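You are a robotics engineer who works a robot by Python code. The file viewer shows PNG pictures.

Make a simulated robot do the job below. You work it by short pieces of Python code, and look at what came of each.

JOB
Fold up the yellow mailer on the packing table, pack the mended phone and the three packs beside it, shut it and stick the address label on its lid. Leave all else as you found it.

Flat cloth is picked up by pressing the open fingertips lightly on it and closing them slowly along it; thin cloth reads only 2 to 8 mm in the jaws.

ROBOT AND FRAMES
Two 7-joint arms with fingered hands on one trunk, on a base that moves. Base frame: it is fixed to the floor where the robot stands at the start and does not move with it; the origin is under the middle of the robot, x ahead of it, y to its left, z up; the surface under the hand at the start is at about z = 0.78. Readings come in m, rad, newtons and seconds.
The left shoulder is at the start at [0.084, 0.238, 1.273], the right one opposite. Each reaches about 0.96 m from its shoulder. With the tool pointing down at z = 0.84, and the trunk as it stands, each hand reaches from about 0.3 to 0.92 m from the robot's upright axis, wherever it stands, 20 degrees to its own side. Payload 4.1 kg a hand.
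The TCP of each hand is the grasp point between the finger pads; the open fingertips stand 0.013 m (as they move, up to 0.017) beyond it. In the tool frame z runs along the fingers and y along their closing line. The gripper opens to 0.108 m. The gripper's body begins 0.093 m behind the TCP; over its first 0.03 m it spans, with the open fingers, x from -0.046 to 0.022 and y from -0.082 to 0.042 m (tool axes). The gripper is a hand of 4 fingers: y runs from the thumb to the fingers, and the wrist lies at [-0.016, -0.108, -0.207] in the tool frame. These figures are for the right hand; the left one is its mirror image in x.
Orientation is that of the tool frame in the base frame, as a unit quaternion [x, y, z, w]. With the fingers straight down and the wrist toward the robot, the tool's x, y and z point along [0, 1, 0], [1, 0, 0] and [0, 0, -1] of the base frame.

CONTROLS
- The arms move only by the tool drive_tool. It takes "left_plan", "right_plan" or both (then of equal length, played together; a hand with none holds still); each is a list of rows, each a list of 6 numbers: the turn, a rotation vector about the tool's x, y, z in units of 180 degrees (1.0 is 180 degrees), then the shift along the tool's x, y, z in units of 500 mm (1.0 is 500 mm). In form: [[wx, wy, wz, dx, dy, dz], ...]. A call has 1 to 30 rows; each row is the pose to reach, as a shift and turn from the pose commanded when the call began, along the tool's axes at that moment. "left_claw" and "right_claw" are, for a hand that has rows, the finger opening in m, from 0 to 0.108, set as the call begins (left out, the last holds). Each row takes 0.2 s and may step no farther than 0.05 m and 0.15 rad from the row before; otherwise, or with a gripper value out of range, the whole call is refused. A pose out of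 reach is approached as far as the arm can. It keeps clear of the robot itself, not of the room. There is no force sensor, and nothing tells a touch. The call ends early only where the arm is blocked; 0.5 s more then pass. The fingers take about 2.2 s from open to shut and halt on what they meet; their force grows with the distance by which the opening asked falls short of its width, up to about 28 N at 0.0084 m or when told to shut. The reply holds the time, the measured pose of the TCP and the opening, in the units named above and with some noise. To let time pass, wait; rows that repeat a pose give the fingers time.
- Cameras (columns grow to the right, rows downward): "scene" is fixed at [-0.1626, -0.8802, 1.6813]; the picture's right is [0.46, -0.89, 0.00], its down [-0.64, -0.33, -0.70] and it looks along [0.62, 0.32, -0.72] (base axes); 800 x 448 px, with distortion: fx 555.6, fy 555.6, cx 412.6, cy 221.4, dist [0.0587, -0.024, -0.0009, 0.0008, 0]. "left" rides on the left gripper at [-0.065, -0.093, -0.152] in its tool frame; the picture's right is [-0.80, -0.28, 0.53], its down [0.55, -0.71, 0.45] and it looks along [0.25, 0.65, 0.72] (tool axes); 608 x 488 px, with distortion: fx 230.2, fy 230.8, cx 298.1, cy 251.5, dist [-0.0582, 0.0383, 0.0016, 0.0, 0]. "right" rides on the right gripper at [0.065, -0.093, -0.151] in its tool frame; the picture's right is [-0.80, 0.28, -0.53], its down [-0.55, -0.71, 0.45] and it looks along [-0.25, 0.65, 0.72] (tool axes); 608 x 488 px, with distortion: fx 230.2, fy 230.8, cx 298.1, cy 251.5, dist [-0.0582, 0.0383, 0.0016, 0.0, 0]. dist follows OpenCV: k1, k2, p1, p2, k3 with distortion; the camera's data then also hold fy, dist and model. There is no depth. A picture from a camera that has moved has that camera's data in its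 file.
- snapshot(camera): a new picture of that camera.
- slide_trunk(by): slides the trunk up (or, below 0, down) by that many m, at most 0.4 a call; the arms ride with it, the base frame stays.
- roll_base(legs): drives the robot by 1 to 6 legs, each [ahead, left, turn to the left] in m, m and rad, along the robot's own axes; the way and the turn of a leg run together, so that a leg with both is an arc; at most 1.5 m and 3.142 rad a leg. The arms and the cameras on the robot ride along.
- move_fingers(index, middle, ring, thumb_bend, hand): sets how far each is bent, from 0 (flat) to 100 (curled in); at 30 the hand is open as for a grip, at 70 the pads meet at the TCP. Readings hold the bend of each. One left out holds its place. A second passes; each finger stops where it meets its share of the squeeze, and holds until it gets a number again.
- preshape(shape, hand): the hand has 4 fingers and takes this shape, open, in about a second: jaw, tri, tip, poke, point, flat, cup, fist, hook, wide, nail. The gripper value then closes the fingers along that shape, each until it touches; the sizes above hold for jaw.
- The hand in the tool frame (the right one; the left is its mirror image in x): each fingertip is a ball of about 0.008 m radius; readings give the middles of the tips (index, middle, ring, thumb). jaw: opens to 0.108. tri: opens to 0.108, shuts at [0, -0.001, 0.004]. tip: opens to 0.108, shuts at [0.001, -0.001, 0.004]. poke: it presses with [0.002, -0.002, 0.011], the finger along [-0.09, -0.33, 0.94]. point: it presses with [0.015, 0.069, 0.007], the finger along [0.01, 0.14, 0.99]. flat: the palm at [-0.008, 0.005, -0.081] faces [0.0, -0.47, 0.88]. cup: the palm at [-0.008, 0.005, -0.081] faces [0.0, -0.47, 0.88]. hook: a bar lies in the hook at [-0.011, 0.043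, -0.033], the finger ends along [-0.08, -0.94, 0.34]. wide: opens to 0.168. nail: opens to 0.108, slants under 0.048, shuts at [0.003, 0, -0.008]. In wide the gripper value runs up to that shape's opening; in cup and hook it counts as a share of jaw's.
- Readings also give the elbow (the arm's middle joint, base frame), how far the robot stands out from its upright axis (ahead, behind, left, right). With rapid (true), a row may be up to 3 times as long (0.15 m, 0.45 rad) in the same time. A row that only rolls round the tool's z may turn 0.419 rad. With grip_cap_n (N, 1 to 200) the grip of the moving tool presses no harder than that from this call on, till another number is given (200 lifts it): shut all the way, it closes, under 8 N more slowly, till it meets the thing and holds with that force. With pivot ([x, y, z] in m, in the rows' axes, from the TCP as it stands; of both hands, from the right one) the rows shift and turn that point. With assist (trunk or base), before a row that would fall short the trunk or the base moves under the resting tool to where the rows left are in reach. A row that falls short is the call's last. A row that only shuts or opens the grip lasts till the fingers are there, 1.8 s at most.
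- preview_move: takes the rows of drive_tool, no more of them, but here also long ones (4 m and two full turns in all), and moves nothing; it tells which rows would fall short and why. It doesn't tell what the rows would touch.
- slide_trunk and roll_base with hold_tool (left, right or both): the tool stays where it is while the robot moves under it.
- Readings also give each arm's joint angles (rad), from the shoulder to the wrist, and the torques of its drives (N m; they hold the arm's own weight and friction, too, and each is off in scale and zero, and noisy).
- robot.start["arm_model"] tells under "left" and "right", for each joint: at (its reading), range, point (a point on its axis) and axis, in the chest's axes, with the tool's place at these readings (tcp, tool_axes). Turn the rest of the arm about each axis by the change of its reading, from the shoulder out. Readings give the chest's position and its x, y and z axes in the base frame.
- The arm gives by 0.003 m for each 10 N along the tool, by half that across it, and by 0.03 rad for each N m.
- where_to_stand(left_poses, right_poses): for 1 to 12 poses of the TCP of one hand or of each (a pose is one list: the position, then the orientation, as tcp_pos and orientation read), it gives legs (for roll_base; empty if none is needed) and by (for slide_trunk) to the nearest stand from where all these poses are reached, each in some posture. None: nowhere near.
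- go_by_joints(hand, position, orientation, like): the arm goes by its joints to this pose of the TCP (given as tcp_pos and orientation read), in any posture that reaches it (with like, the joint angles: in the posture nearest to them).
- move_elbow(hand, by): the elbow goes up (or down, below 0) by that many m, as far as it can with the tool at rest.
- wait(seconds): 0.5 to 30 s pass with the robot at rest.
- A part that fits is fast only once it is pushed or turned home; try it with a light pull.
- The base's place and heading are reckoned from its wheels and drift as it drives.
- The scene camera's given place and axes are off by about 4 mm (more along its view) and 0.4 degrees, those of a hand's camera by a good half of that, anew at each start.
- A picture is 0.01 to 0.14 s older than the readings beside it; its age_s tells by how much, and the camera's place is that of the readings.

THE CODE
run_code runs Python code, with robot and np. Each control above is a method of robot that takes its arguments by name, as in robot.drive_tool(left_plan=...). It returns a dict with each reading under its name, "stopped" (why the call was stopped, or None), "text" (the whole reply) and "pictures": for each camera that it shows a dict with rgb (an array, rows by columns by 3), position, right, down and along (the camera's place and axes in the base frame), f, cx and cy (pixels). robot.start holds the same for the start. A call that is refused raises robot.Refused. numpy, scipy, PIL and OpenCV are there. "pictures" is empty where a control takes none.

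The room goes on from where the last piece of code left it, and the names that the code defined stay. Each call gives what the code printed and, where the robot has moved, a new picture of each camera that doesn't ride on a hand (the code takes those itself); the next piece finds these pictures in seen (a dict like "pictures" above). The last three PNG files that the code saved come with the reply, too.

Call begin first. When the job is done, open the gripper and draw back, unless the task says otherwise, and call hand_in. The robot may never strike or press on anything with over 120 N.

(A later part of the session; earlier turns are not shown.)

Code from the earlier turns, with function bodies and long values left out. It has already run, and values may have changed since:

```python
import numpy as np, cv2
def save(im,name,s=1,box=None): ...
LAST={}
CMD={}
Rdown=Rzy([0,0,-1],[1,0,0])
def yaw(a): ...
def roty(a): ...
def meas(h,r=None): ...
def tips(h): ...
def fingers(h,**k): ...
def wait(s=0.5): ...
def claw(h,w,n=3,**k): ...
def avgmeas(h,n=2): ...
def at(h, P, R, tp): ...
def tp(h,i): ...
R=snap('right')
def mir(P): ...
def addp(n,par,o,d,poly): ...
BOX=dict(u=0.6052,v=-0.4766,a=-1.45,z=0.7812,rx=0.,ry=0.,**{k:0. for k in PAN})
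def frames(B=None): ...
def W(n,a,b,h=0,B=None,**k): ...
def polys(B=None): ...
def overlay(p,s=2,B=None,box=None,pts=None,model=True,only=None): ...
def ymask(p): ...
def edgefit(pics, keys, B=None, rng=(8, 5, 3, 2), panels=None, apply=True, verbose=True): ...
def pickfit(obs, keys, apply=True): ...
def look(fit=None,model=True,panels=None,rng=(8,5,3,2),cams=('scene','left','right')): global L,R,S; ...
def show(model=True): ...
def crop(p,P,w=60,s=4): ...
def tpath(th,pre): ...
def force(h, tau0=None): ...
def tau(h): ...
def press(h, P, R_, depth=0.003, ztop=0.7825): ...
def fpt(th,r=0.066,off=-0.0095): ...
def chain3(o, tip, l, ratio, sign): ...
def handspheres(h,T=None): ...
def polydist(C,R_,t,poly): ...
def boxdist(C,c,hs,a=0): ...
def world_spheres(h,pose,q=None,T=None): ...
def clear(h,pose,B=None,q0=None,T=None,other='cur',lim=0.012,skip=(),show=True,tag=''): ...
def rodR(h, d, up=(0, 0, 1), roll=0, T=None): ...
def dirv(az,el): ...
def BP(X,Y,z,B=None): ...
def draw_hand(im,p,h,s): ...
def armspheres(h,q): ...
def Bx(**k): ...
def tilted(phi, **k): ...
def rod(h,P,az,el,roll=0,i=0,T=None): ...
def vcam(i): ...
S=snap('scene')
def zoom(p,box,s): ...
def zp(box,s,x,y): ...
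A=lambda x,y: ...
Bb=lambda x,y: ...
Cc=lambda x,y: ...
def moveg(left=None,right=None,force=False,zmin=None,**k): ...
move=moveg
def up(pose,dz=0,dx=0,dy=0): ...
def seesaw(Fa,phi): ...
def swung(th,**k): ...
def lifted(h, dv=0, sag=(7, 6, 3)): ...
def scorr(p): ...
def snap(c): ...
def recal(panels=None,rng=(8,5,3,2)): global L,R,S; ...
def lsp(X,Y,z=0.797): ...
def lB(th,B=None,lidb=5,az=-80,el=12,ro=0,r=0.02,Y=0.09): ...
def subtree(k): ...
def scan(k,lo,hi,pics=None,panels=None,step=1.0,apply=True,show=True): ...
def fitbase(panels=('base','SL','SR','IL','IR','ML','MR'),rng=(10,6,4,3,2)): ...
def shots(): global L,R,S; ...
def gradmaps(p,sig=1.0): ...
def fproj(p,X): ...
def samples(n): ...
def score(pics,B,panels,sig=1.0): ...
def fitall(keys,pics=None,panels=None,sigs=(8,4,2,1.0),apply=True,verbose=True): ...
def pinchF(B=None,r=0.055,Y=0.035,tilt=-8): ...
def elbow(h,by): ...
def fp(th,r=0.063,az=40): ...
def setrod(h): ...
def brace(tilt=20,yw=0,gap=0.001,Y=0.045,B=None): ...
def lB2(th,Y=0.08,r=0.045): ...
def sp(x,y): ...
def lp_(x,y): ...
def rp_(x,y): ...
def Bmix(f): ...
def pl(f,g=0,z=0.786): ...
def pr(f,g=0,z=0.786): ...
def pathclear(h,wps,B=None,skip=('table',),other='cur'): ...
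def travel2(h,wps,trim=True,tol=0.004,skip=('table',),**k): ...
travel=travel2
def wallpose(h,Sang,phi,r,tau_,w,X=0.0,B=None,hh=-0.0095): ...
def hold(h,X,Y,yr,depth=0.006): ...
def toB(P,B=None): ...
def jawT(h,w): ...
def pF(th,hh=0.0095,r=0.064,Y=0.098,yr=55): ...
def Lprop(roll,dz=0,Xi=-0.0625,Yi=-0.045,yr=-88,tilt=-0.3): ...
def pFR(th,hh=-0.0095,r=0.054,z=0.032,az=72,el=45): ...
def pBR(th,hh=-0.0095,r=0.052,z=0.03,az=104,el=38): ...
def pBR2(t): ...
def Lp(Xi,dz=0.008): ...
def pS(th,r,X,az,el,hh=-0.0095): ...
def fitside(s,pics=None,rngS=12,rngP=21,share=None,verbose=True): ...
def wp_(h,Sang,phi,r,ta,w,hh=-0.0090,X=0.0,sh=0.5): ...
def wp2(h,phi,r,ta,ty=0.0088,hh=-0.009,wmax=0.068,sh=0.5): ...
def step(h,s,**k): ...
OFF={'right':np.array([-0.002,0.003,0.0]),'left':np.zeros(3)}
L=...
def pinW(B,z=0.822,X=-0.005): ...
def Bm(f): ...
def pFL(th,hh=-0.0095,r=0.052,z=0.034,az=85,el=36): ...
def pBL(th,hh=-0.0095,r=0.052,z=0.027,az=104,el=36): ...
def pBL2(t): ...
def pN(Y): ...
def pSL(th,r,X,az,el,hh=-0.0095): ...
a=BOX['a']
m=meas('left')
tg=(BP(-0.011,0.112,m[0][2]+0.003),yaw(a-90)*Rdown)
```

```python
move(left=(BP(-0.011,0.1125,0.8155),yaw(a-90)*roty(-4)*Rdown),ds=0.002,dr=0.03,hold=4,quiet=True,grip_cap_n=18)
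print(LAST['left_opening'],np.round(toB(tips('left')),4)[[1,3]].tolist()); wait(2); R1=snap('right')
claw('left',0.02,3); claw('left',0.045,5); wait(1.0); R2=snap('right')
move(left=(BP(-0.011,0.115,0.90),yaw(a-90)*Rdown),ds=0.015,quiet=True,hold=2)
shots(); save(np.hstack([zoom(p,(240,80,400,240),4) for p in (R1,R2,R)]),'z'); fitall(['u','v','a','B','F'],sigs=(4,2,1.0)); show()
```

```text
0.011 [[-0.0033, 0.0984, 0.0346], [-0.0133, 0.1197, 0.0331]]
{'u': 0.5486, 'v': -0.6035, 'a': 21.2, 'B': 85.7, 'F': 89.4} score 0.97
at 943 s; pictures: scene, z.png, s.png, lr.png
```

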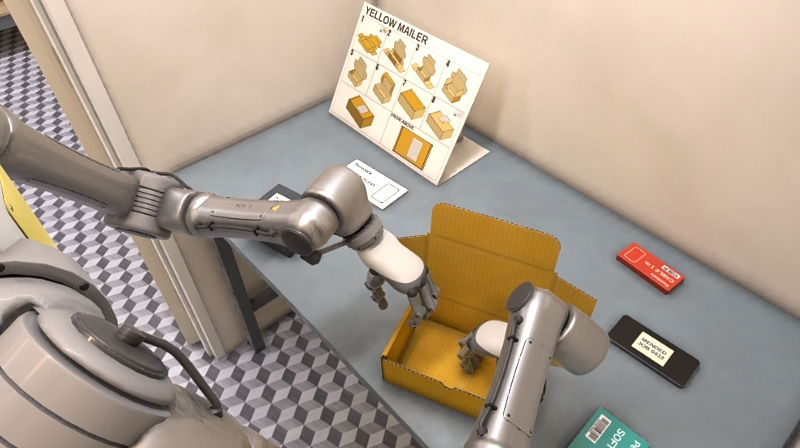

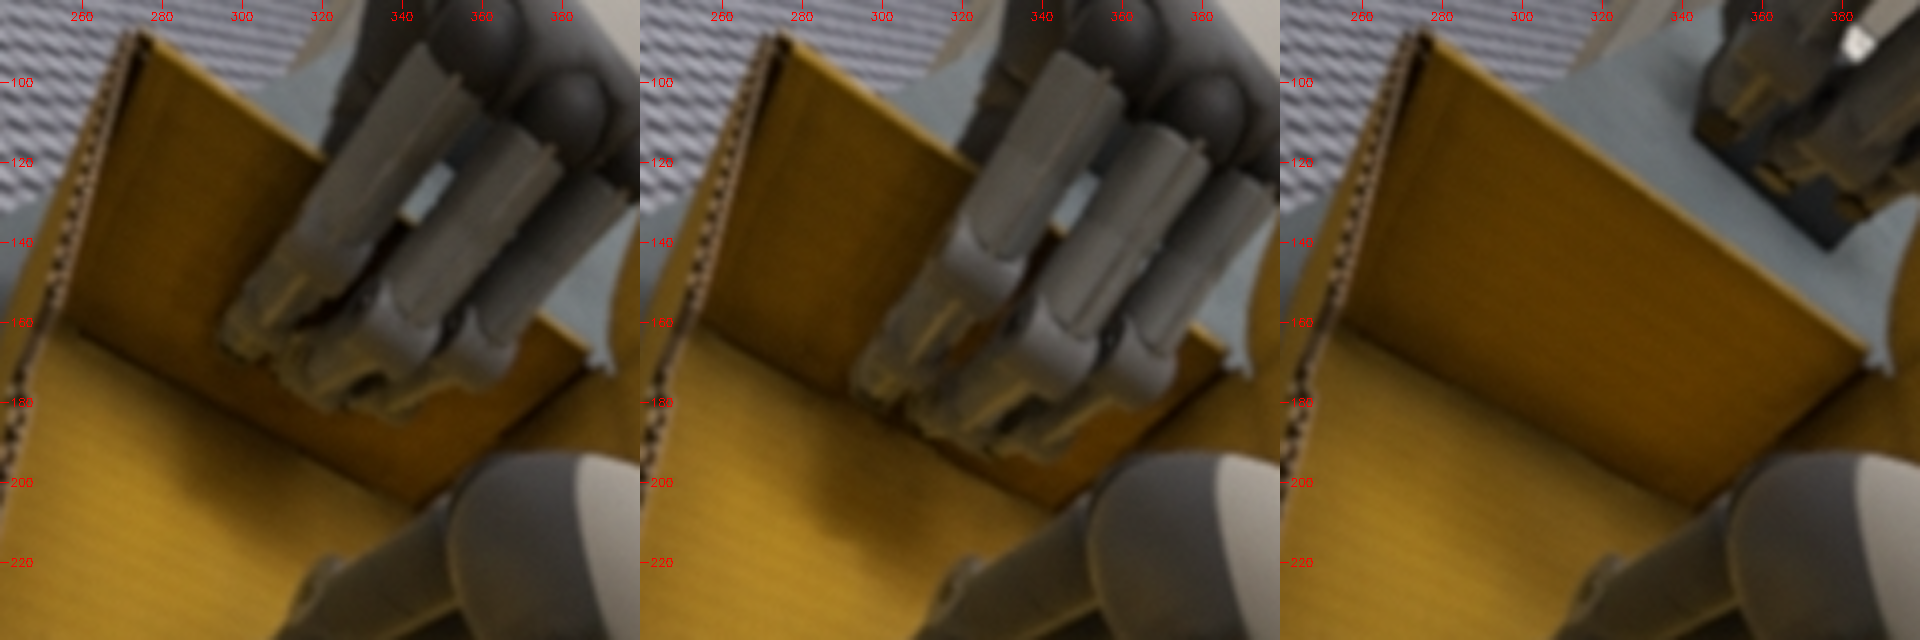

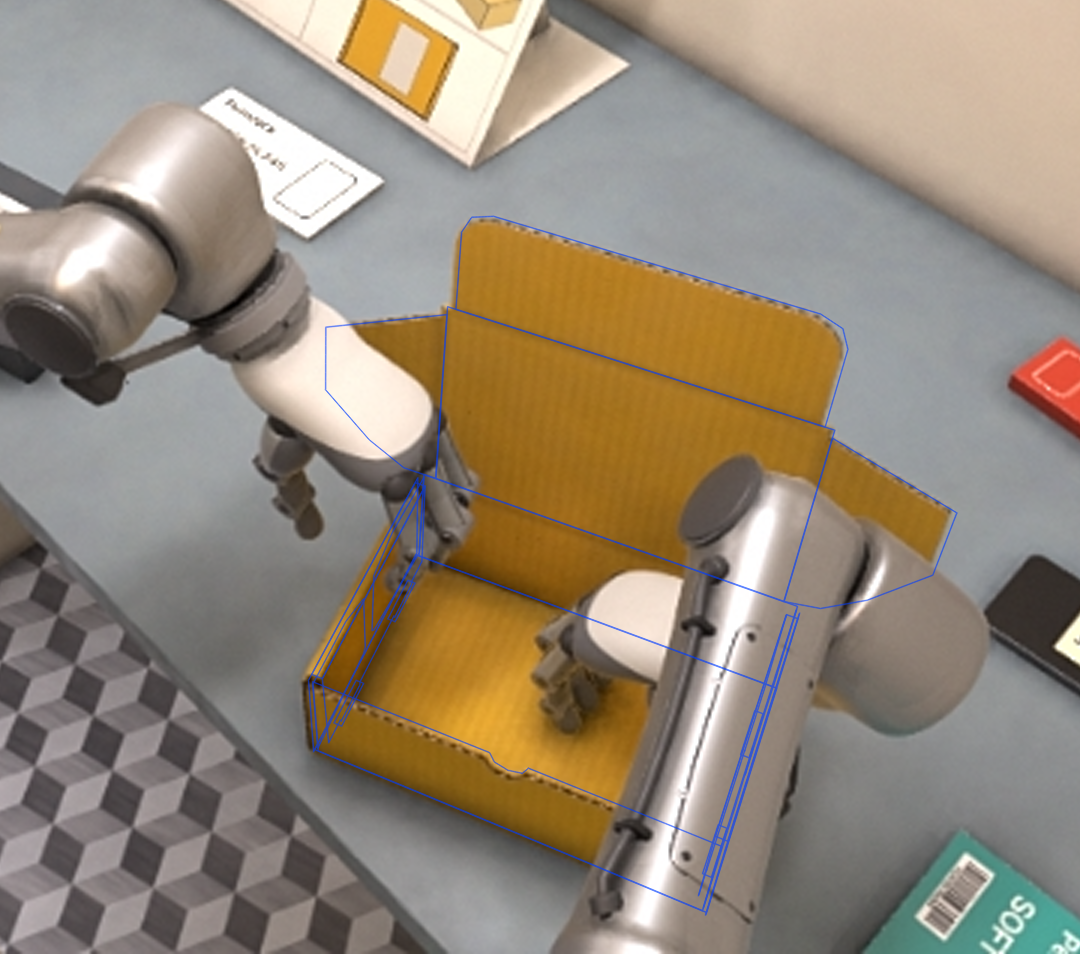

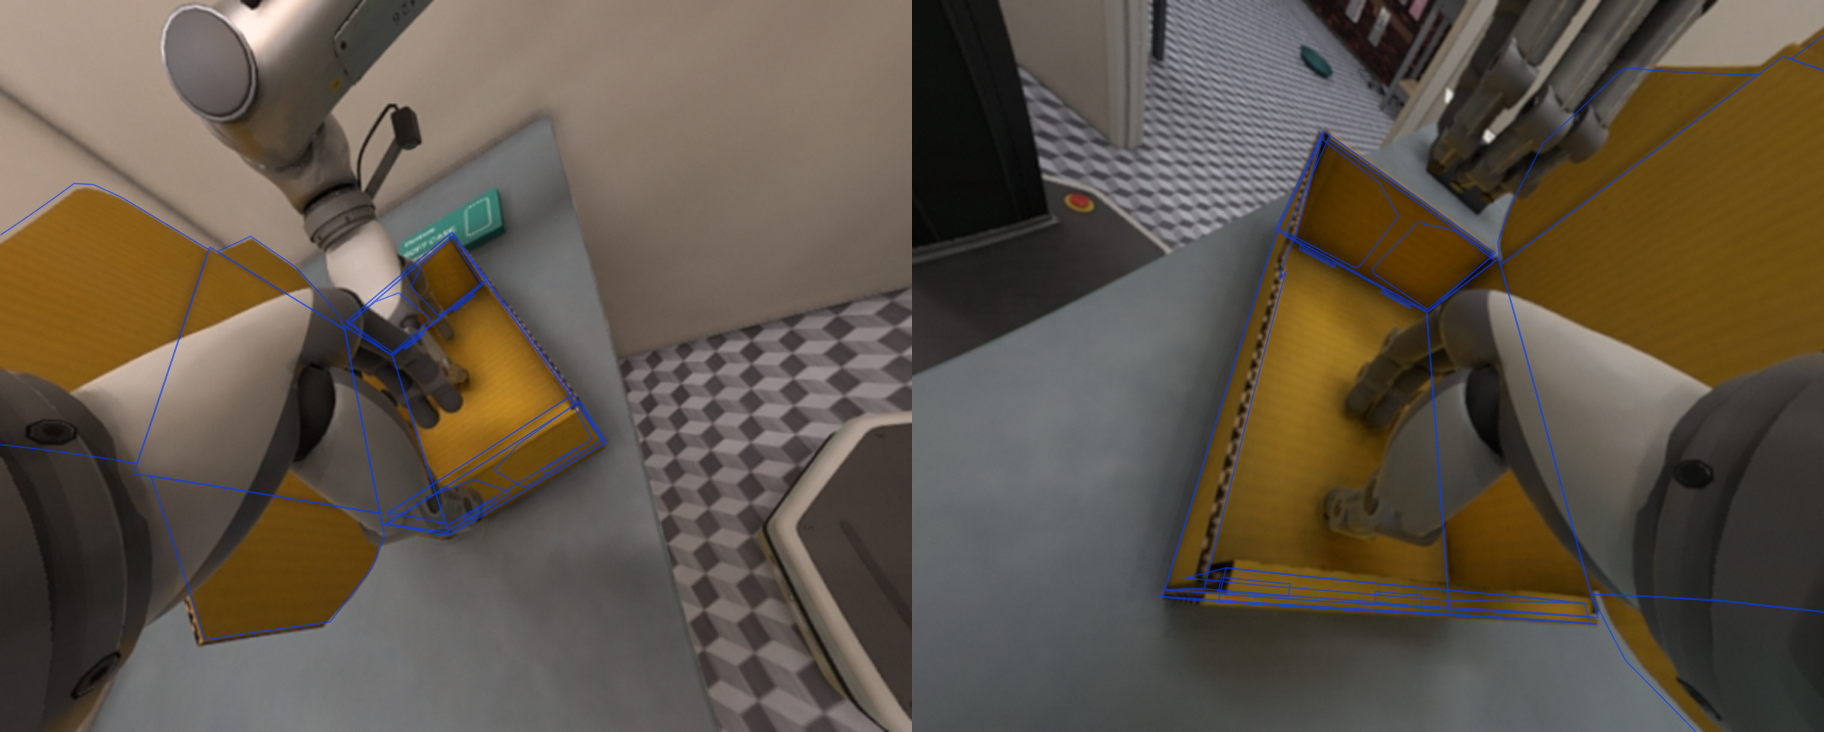

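```python
BOX.update(u=0.549,v=-0.601,a=20.3,FL=90,BL=90)
travel('left',[(BP(-0.03,0.24,0.93),yaw(a-85)*Rdown)],trim=False,tol=0.002)
move(right=up(CMD['right'],0.02),quiet=True)
travel('right',[(BP(-0.003,-0.005,0.815),yaw(a+72)*Rdown)],trim=False,tol=0.002); claw('right',0.108,4)
setrod('left'); wait(0.5)
shots(); fitall(['u','v','a','B','DL','lid'],sigs=(2,1.0)); a=BOX['a']; show()
hold('right',-0.003,-0.005,72,0.0085)
TLr=np.array(LAST['left_fingertips']); print(TLr[0])
def pDL(th,hh=-0.0095,r=0.056,z=0.068,lid=0,az=None,el=14):
    az=az if az is not None else 112-22*np.clip((th-30)/60,0,1)
    return rod('left',W('DL',r,-z,hh,DL=th,lid=lid),a-az,el,T=TLr)
for th,ld in ((11,0),(30,8),(60,5),(90,0),(125,-3)): clear('left',pDL(th,lid=ld),Bx(DL=th,lid=ld),lim=0.02,tag=str(th)); 
clear('right',meas('right'),Bx(DL=125,lid=8),lim=0.04,skip=('table','base'))
```

```text
{'u': 0.5483, 'v': -0.6018, 'a': 21.3, 'B': 86.1, 'DL': 9.8, 'lid': 0.4} score 1.11
hold force [-3.  -0.2 18.6] tips z [0.7887 0.7893 0.7948 0.7884]
[-0.0122  0.0952 -0.0154]
11 left ik 0.000 marg 0.81 elb [ 0.3  -0.    1.08] | DL-indexD 0
30 left ik 0.000 marg 0.83 elb [0.29 0.01 1.07] | DL-indexD 0
60 left ik 0.000 marg 0.81 elb [0.26 0.04 1.07] | DL-indexD 1
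90 left ik 0.000 marg 0.67 elb [0.23 0.03 1.05] | DL-indexD 0
125 left ik 0.000 marg 0.74 elb [0.24 0.   1.04] | DL-indexD 0
 right ik 0.000 marg 0.64 elb [ 0.24 -0.8   1.04] | B-ringM 22, lid-palm 27, IR-thumbD 36, FR-thumbD 40
at 957 s; pictures: scene, s.png, lr.png
```

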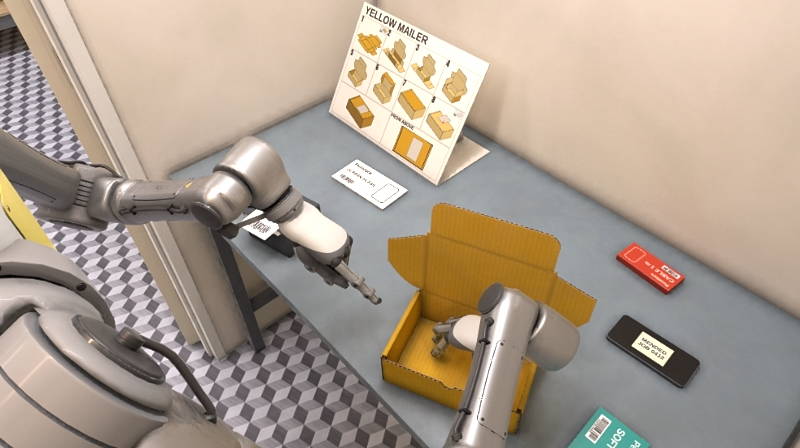

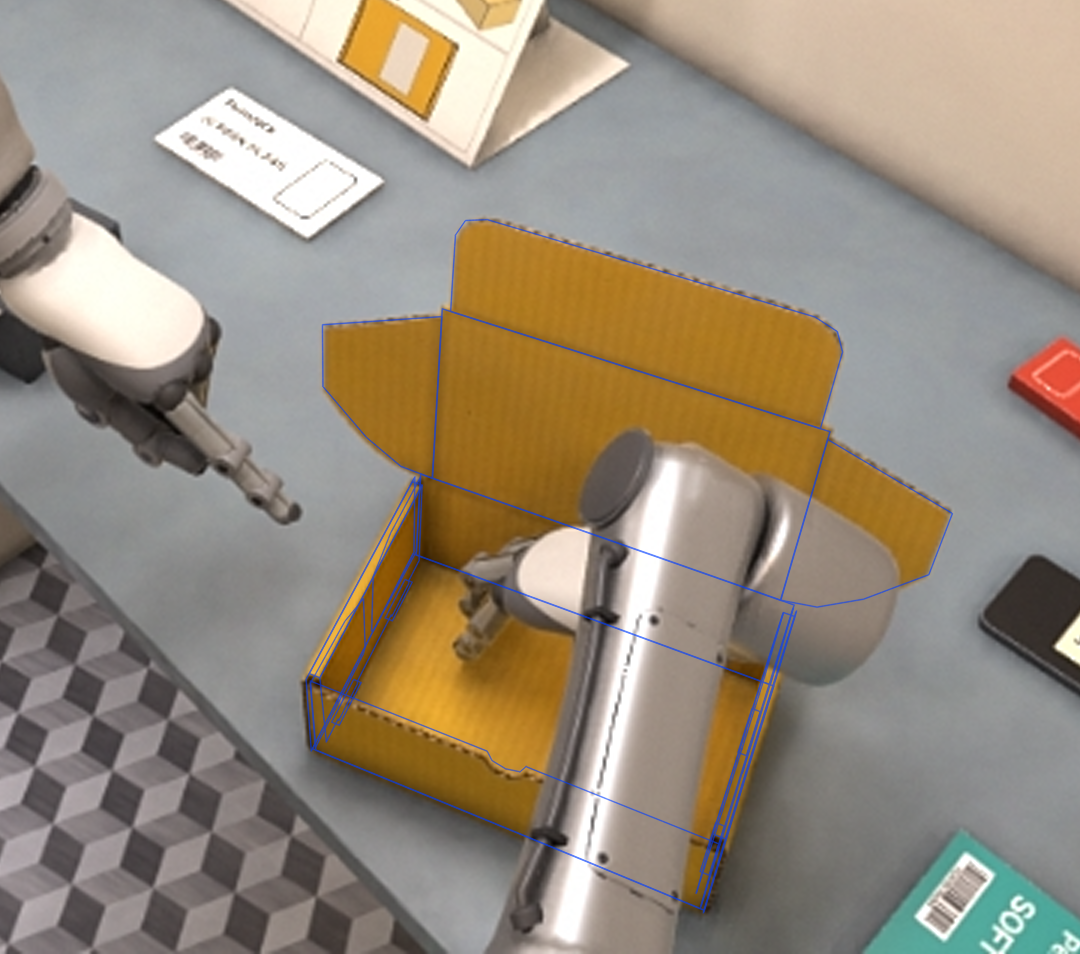

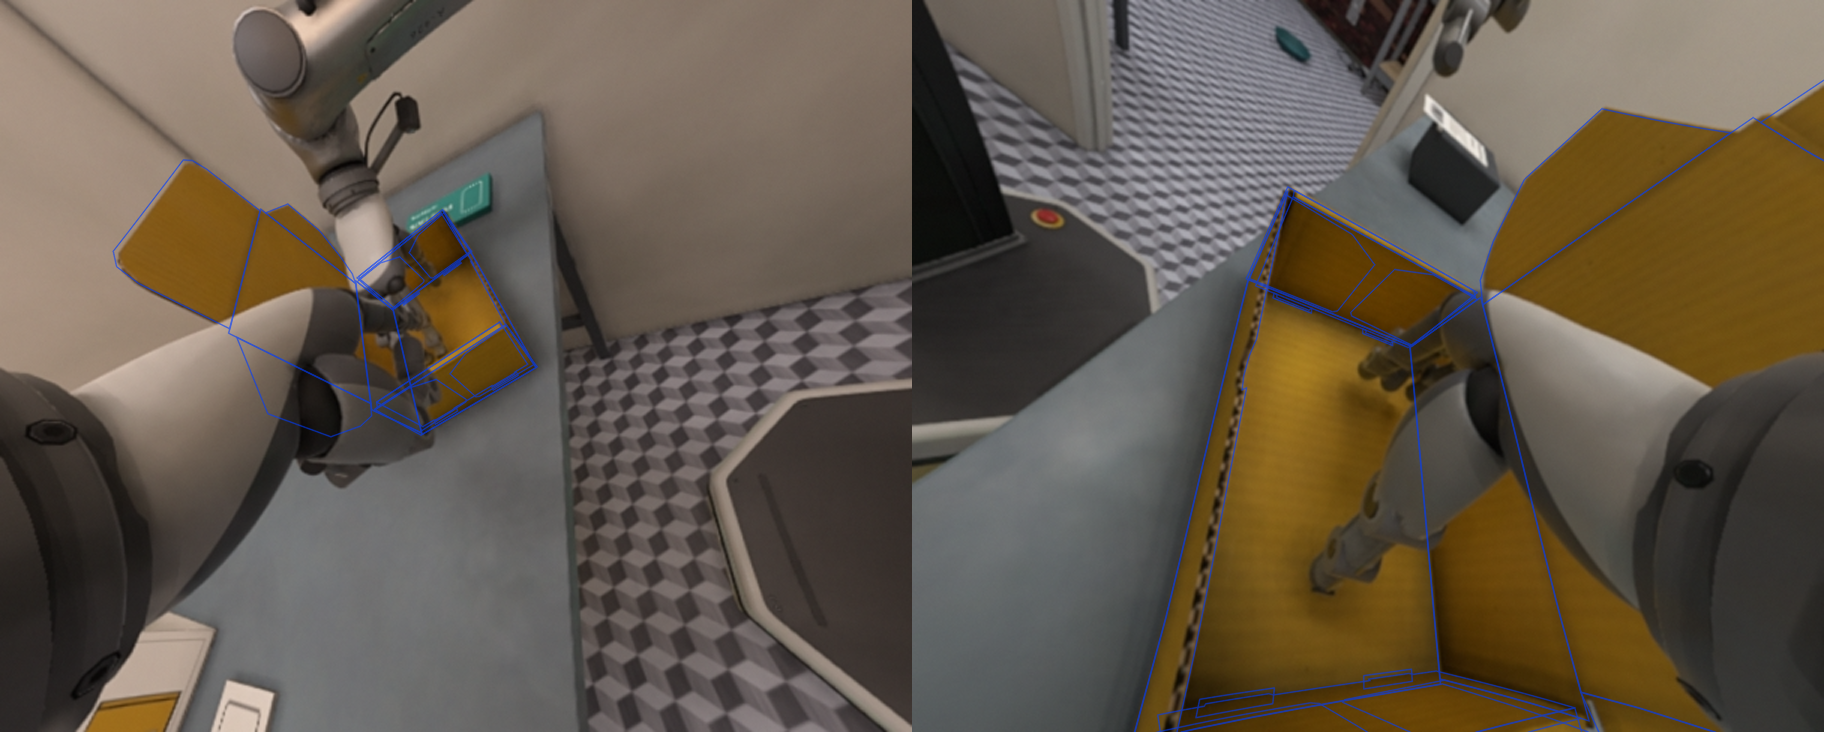

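```python
wp=[rod('left',BP(0.03,0.235,0.93),a-100,18,T=TLr),rod('left',BP(0.10,0.225,0.927),a-112,14,T=TLr),pDL(10,-0.02),pDL(10,-0.014)]
print(pathclear('left',wp)); travel('left',wp,tol=0.003)
move(left=[pDL(t,lid=l) for t,l in ((12,0),(18,4),(26,7),(36,8),(46,8))],ds=0.007,hold=1); print(LAST['left_fingertips'][0],toB(tips('left')[0]))
BOX.update(DL=40,lid=5,B=89); shots(); fitall(['B','lid'],panels=['B','lid','T','DR'],sigs=(8,4,2,1.0)); scan('DL',10,90); show()
```

```text
(np.float64(0.005289499715899543), 'DL', 'indexD', array([ 0.582, -0.348,  0.858]))
left err mm [ 0.2 -0.8 -1. ] rot [-0.005  0.003  0.002] open 0.0446
[-0.0151, 0.0941, -0.0167] [0.0394 0.1554 0.1435]
{'B': 94.6, 'lid': 3.9} score 0.74
DL 31.5 score 2.71 median 0.69
at 967 s; pictures: scene, s.png, lr.png
```

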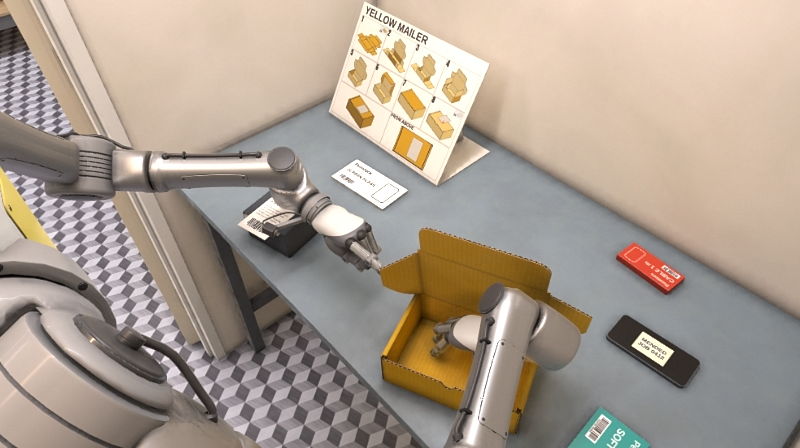

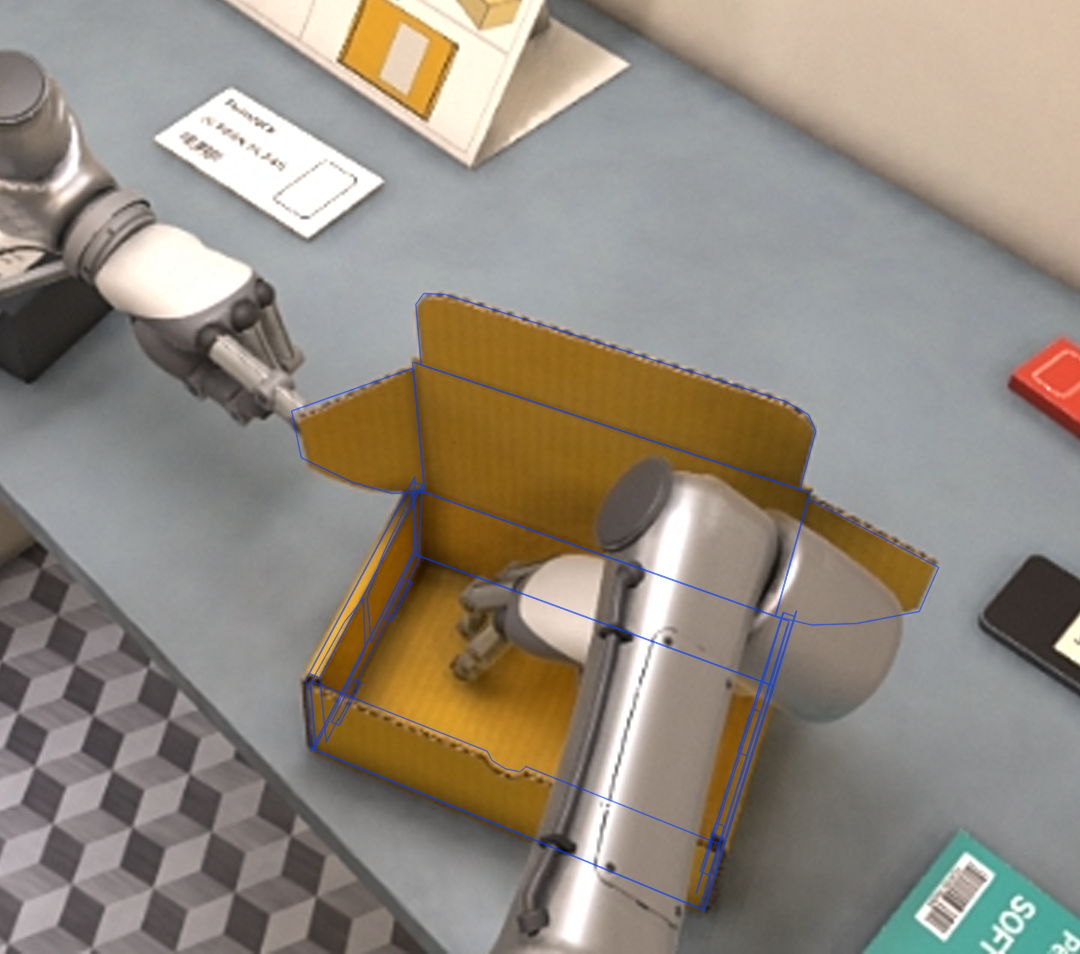

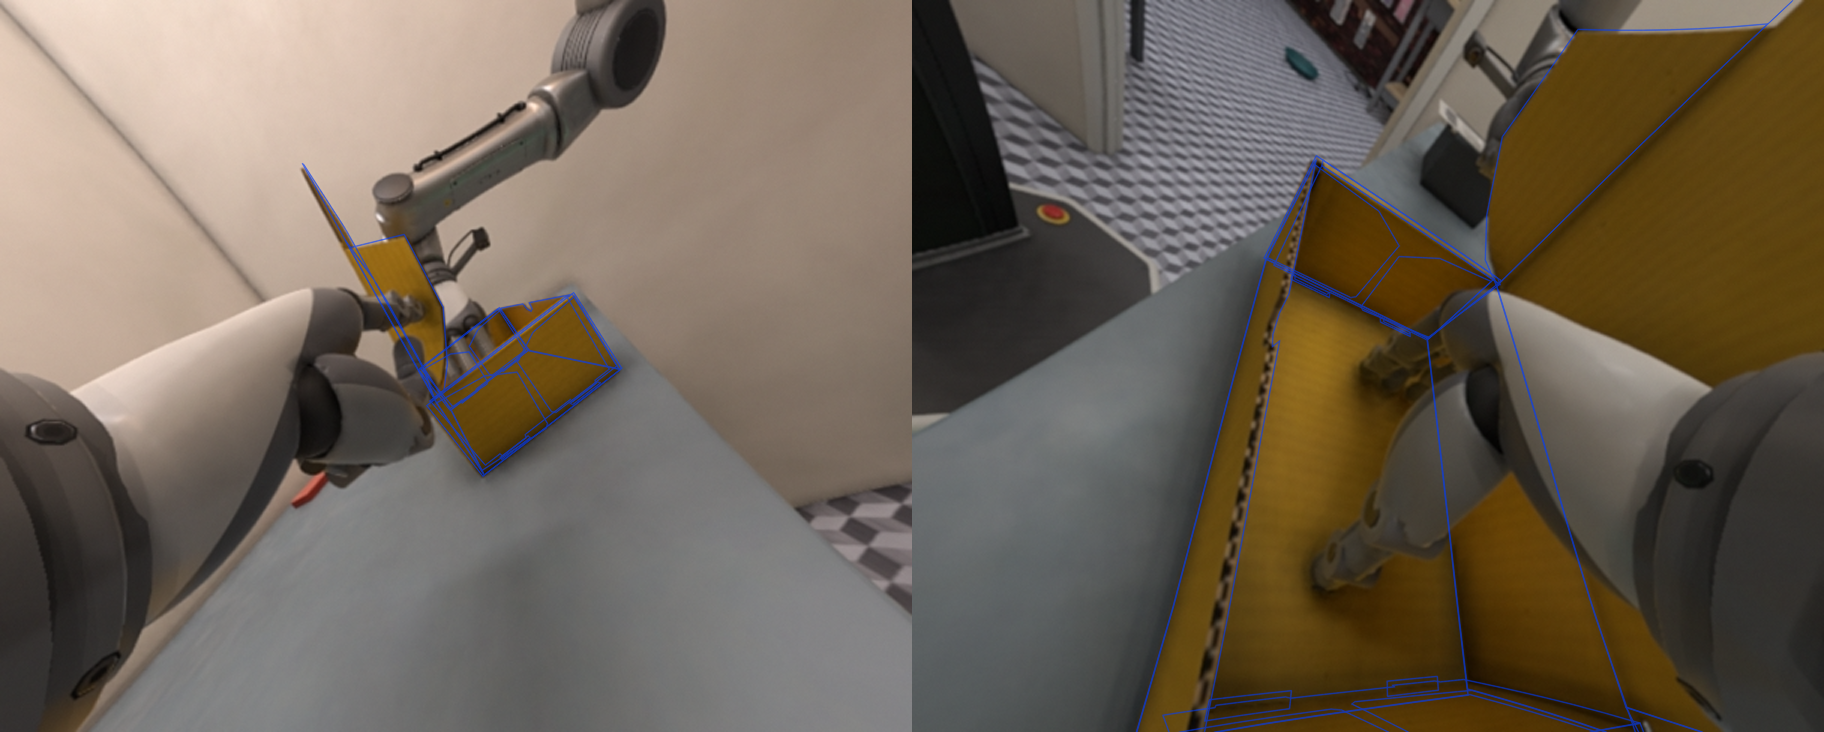

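```python
def pDLx(th,Bv,ld,r=0.054,hh=-0.0095):
    return rod('left',W('DL',r,-0.07,hh,DL=th,lid=ld,B=Bx(B=Bv)),a-(112-22*np.clip((th-30)/60,0,1)),14,T=TLr)
move(left=[pDLx(*s) for s in ((42,94,4),(54,93.5,3.5),(66,92.5,3),(78,91,2),(90,89.5,1),(100,88.5,0.5))],ds=0.007,hold=1); print(LAST['left_fingertips'][0],toB(tips('left')[0]))
BOX.update(DL=98,lid=1,B=90); shots(); fitall(['B','lid'],panels=['B','lid','T','DR'],sigs=(8,4,2,1.0)); scan('DL',60,130); show()
```

```text
left err mm [-1.  -2.  -1.3] rot [-0.003 -0.004  0.004] open 0.0479
[-0.0237, 0.0982, -0.0204] [0.0098 0.1071 0.1541]
{'B': 93.1, 'lid': 0.2} score 0.96
DL 104.75 score 2.29 median 0.99
at 971 s; pictures: scene, s.png, lr.png
```

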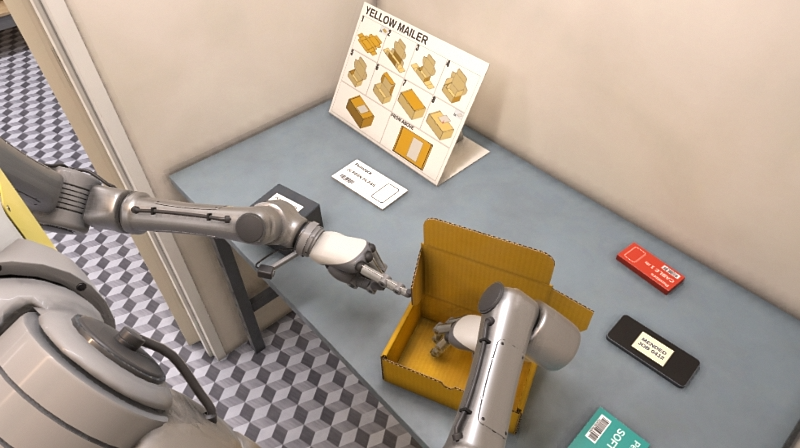

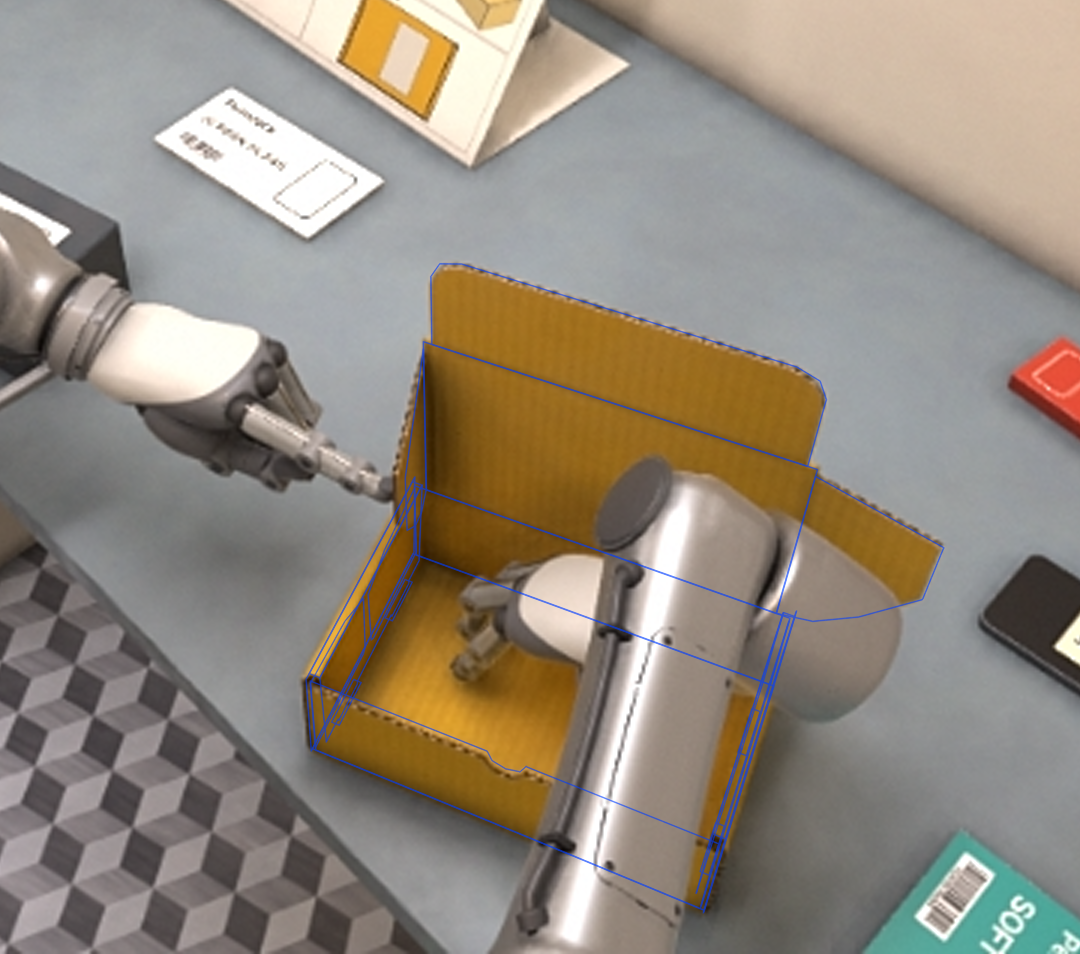

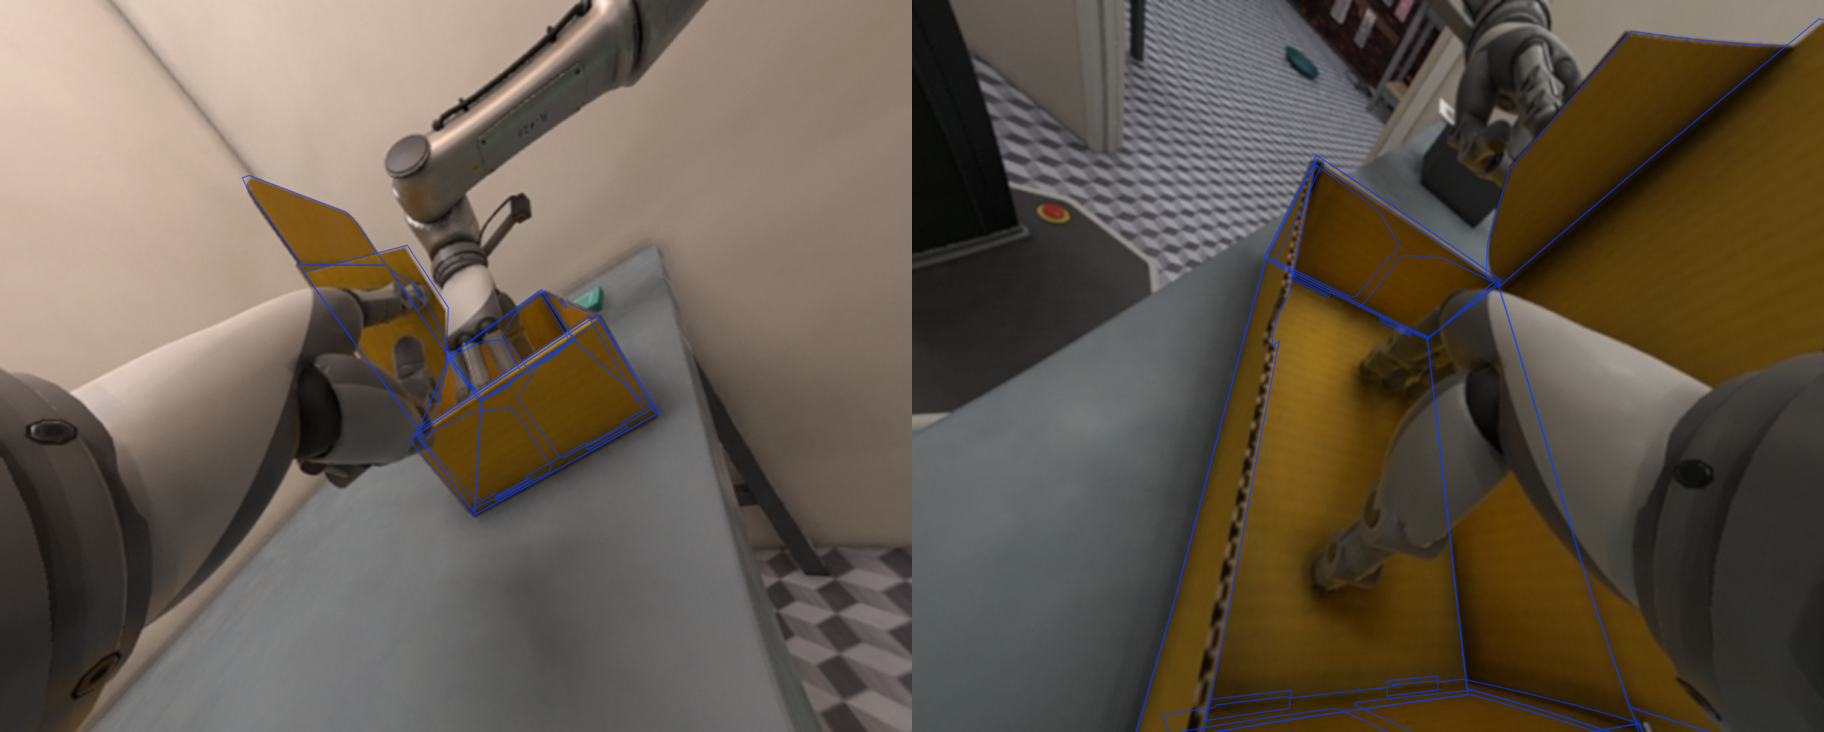

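```python
wait(15); shots(); scan('DL',80,130)
move(left=[pDLx(*s) for s in ((90,89.5,1),(75,90,1),(60,90,1),(48,90,1))],ds=0.005,hold=4); print(toB(tips('left')[0]))
BOX.update(DL=80); shots(); fitall(['B','lid'],panels=['B','lid','T','DR'],sigs=(4,2,1.0)); scan('DL',50,120)
wait(8); shots(); scan('DL',50,120); show()
```

```text
DL 94.0 score 1.10 median 0.81
left err mm [ 0.4 -2.4 -1.6] rot [-0.004 -0.001 -0.003] open 0.0525
[0.0131 0.1597 0.1599]
{'B': 90.1, 'lid': 0.3} score 0.81
DL 68.25 score 2.58 median 1.38
DL 68.25 score 2.59 median 1.37
at 997 s; pictures: scene, s.png, lr.png
```

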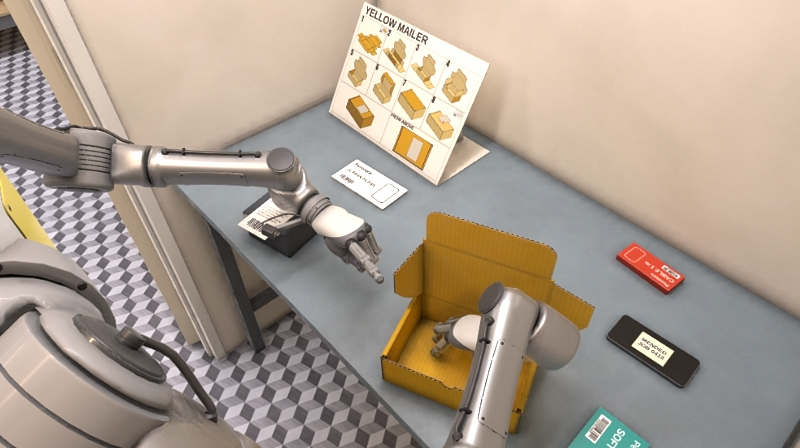

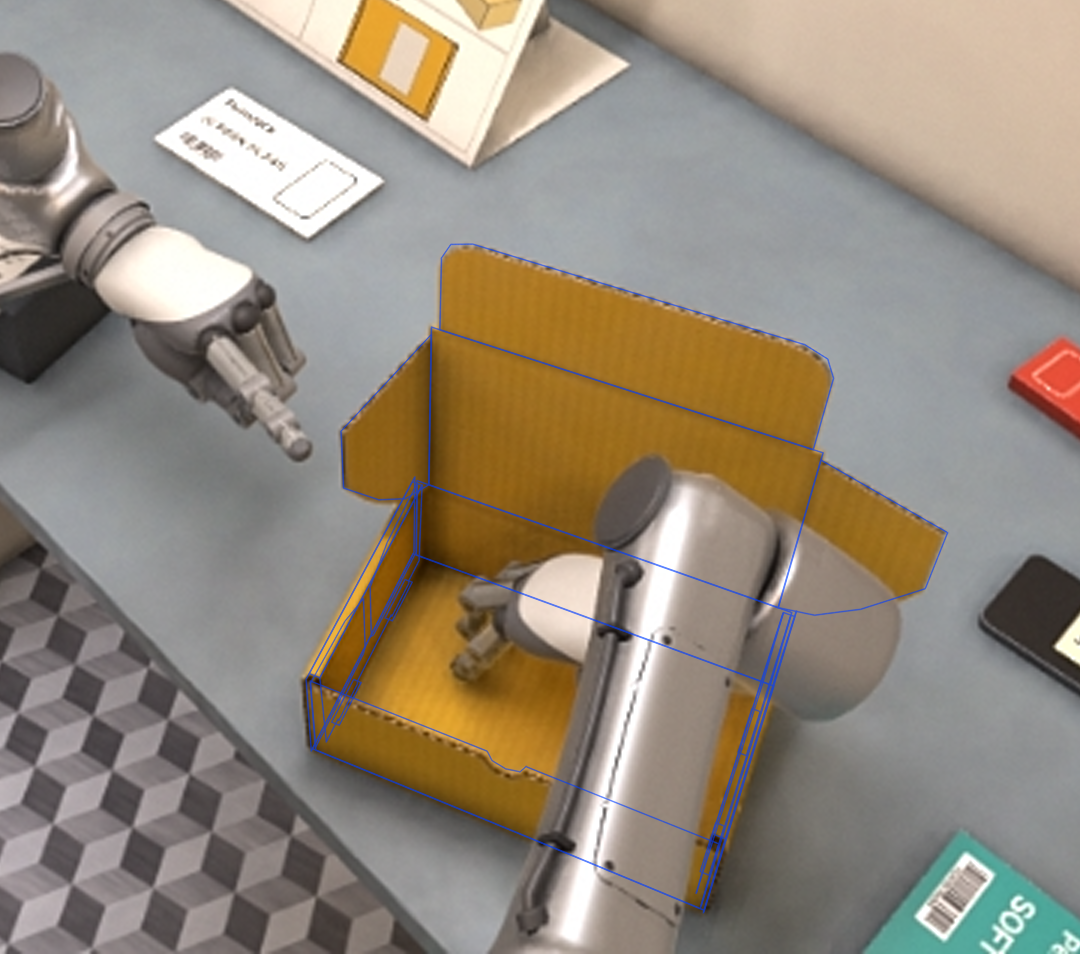

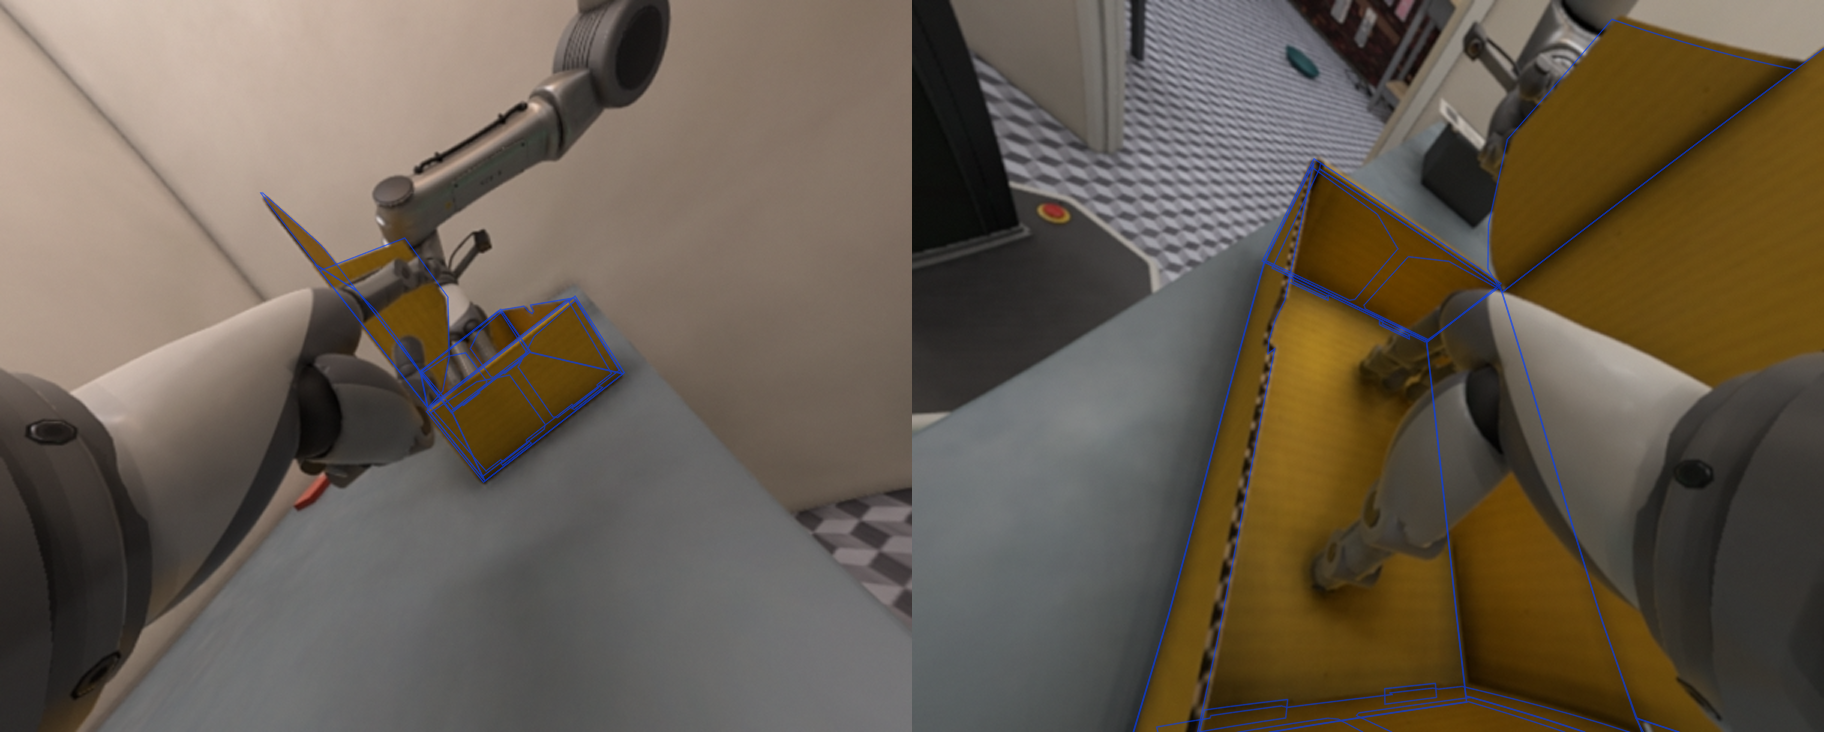

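```python
fingers('left',index=20); fingers('left',index=8); wait(0.5); TLr=np.array(LAST['left_fingertips']); print(TLr[0])
def pDLx(th,Bv,ld,r=0.05,hh=-0.0095,az=None):
    return rod('left',W('DL',r,-0.07,hh,DL=th,lid=ld,B=Bx(B=Bv)),a-(az or 100-22*np.clip((th-70)/45,0,1)),8,T=TLr)
travel('left',[pDLx(68,90,0.3,hh=-0.016)],tol=0.002)
move(left=[pDLx(t,90,0.3) for t in (70,80,90,100,108)],ds=0.007,hold=1); print(LAST['left_fingertips'][0],toB(tips('left')[0]))
BOX.update(DL=108); shots(); fitall(['B','lid'],panels=['B','lid','T','DR'],sigs=(4,2,1.0)); f1=scan('DL',85,135); t=108
for i in range(3):
    if f1>116.5: break
    t+=max(2,min(9,(118-f1))); move(left=[pDLx(t,90,0.3)],ds=0.006,hold=1,quiet=True)
    BOX['DL']=f1+5; shots(); fitall(['B','lid'],panels=['B','lid','T','DR'],sigs=(2,1.0)); f1=scan('DL',95,140); print(t,LAST['left_fingertips'][0],toB(tips('left')[0]))
save(np.hstack([overlay(S,2,box=(340,150,620,420)),overlay(R,2,box=(300,0,608,270))]),'z')
move(left=[pDLx(t,90,0.3) for t in (100,85,70,60)],ds=0.006,hold=3)
BOX.update(DL=83); shots(); fitall(['B','lid'],panels=['B','lid','T','DR'],sigs=(4,2,1.0)); scan('DL',55,110); show()
```

```text
[-0.0108  0.0949 -0.0166]
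left err mm [1.7 2.2 0.8] rot [-0.014 -0.004 -0.004] open 0.0451
[-0.0134, 0.0959, -0.0168] [0.0235 0.1032 0.1508]
{'B': 90.3, 'lid': 0.2} score 1.04
DL 104.5 score 1.98 median 0.90
{'B': 89.4, 'lid': 0.1} score 1.11
DL 112.75 score 1.97 median 0.85
117 [-0.0168, 0.0908, -0.0135] [0.0195 0.0949 0.1449]
{'B': 86.5, 'lid': -2.5} score 1.16
DL 115.75 score 2.14 median 1.06
122.25 [-0.0076, 0.0958, -0.0173] [0.0292 0.0912 0.1505]
{'B': 85.8, 'lid': -2.4} score 1.10
DL 116.75 score 2.20 median 1.08
124.5 [-0.0081, 0.0917, -0.0132] [0.0301 0.09   0.1455]
left err mm [0.2 1.2 2.3] rot [-0.008 -0.    -0.   ] open 0.0454
{'B': 85.1, 'lid': -2.7} score 0.85
DL 88.25 score 2.17 median 1.41
at 1012 s; pictures: scene, z.png, s.png, lr.png
```

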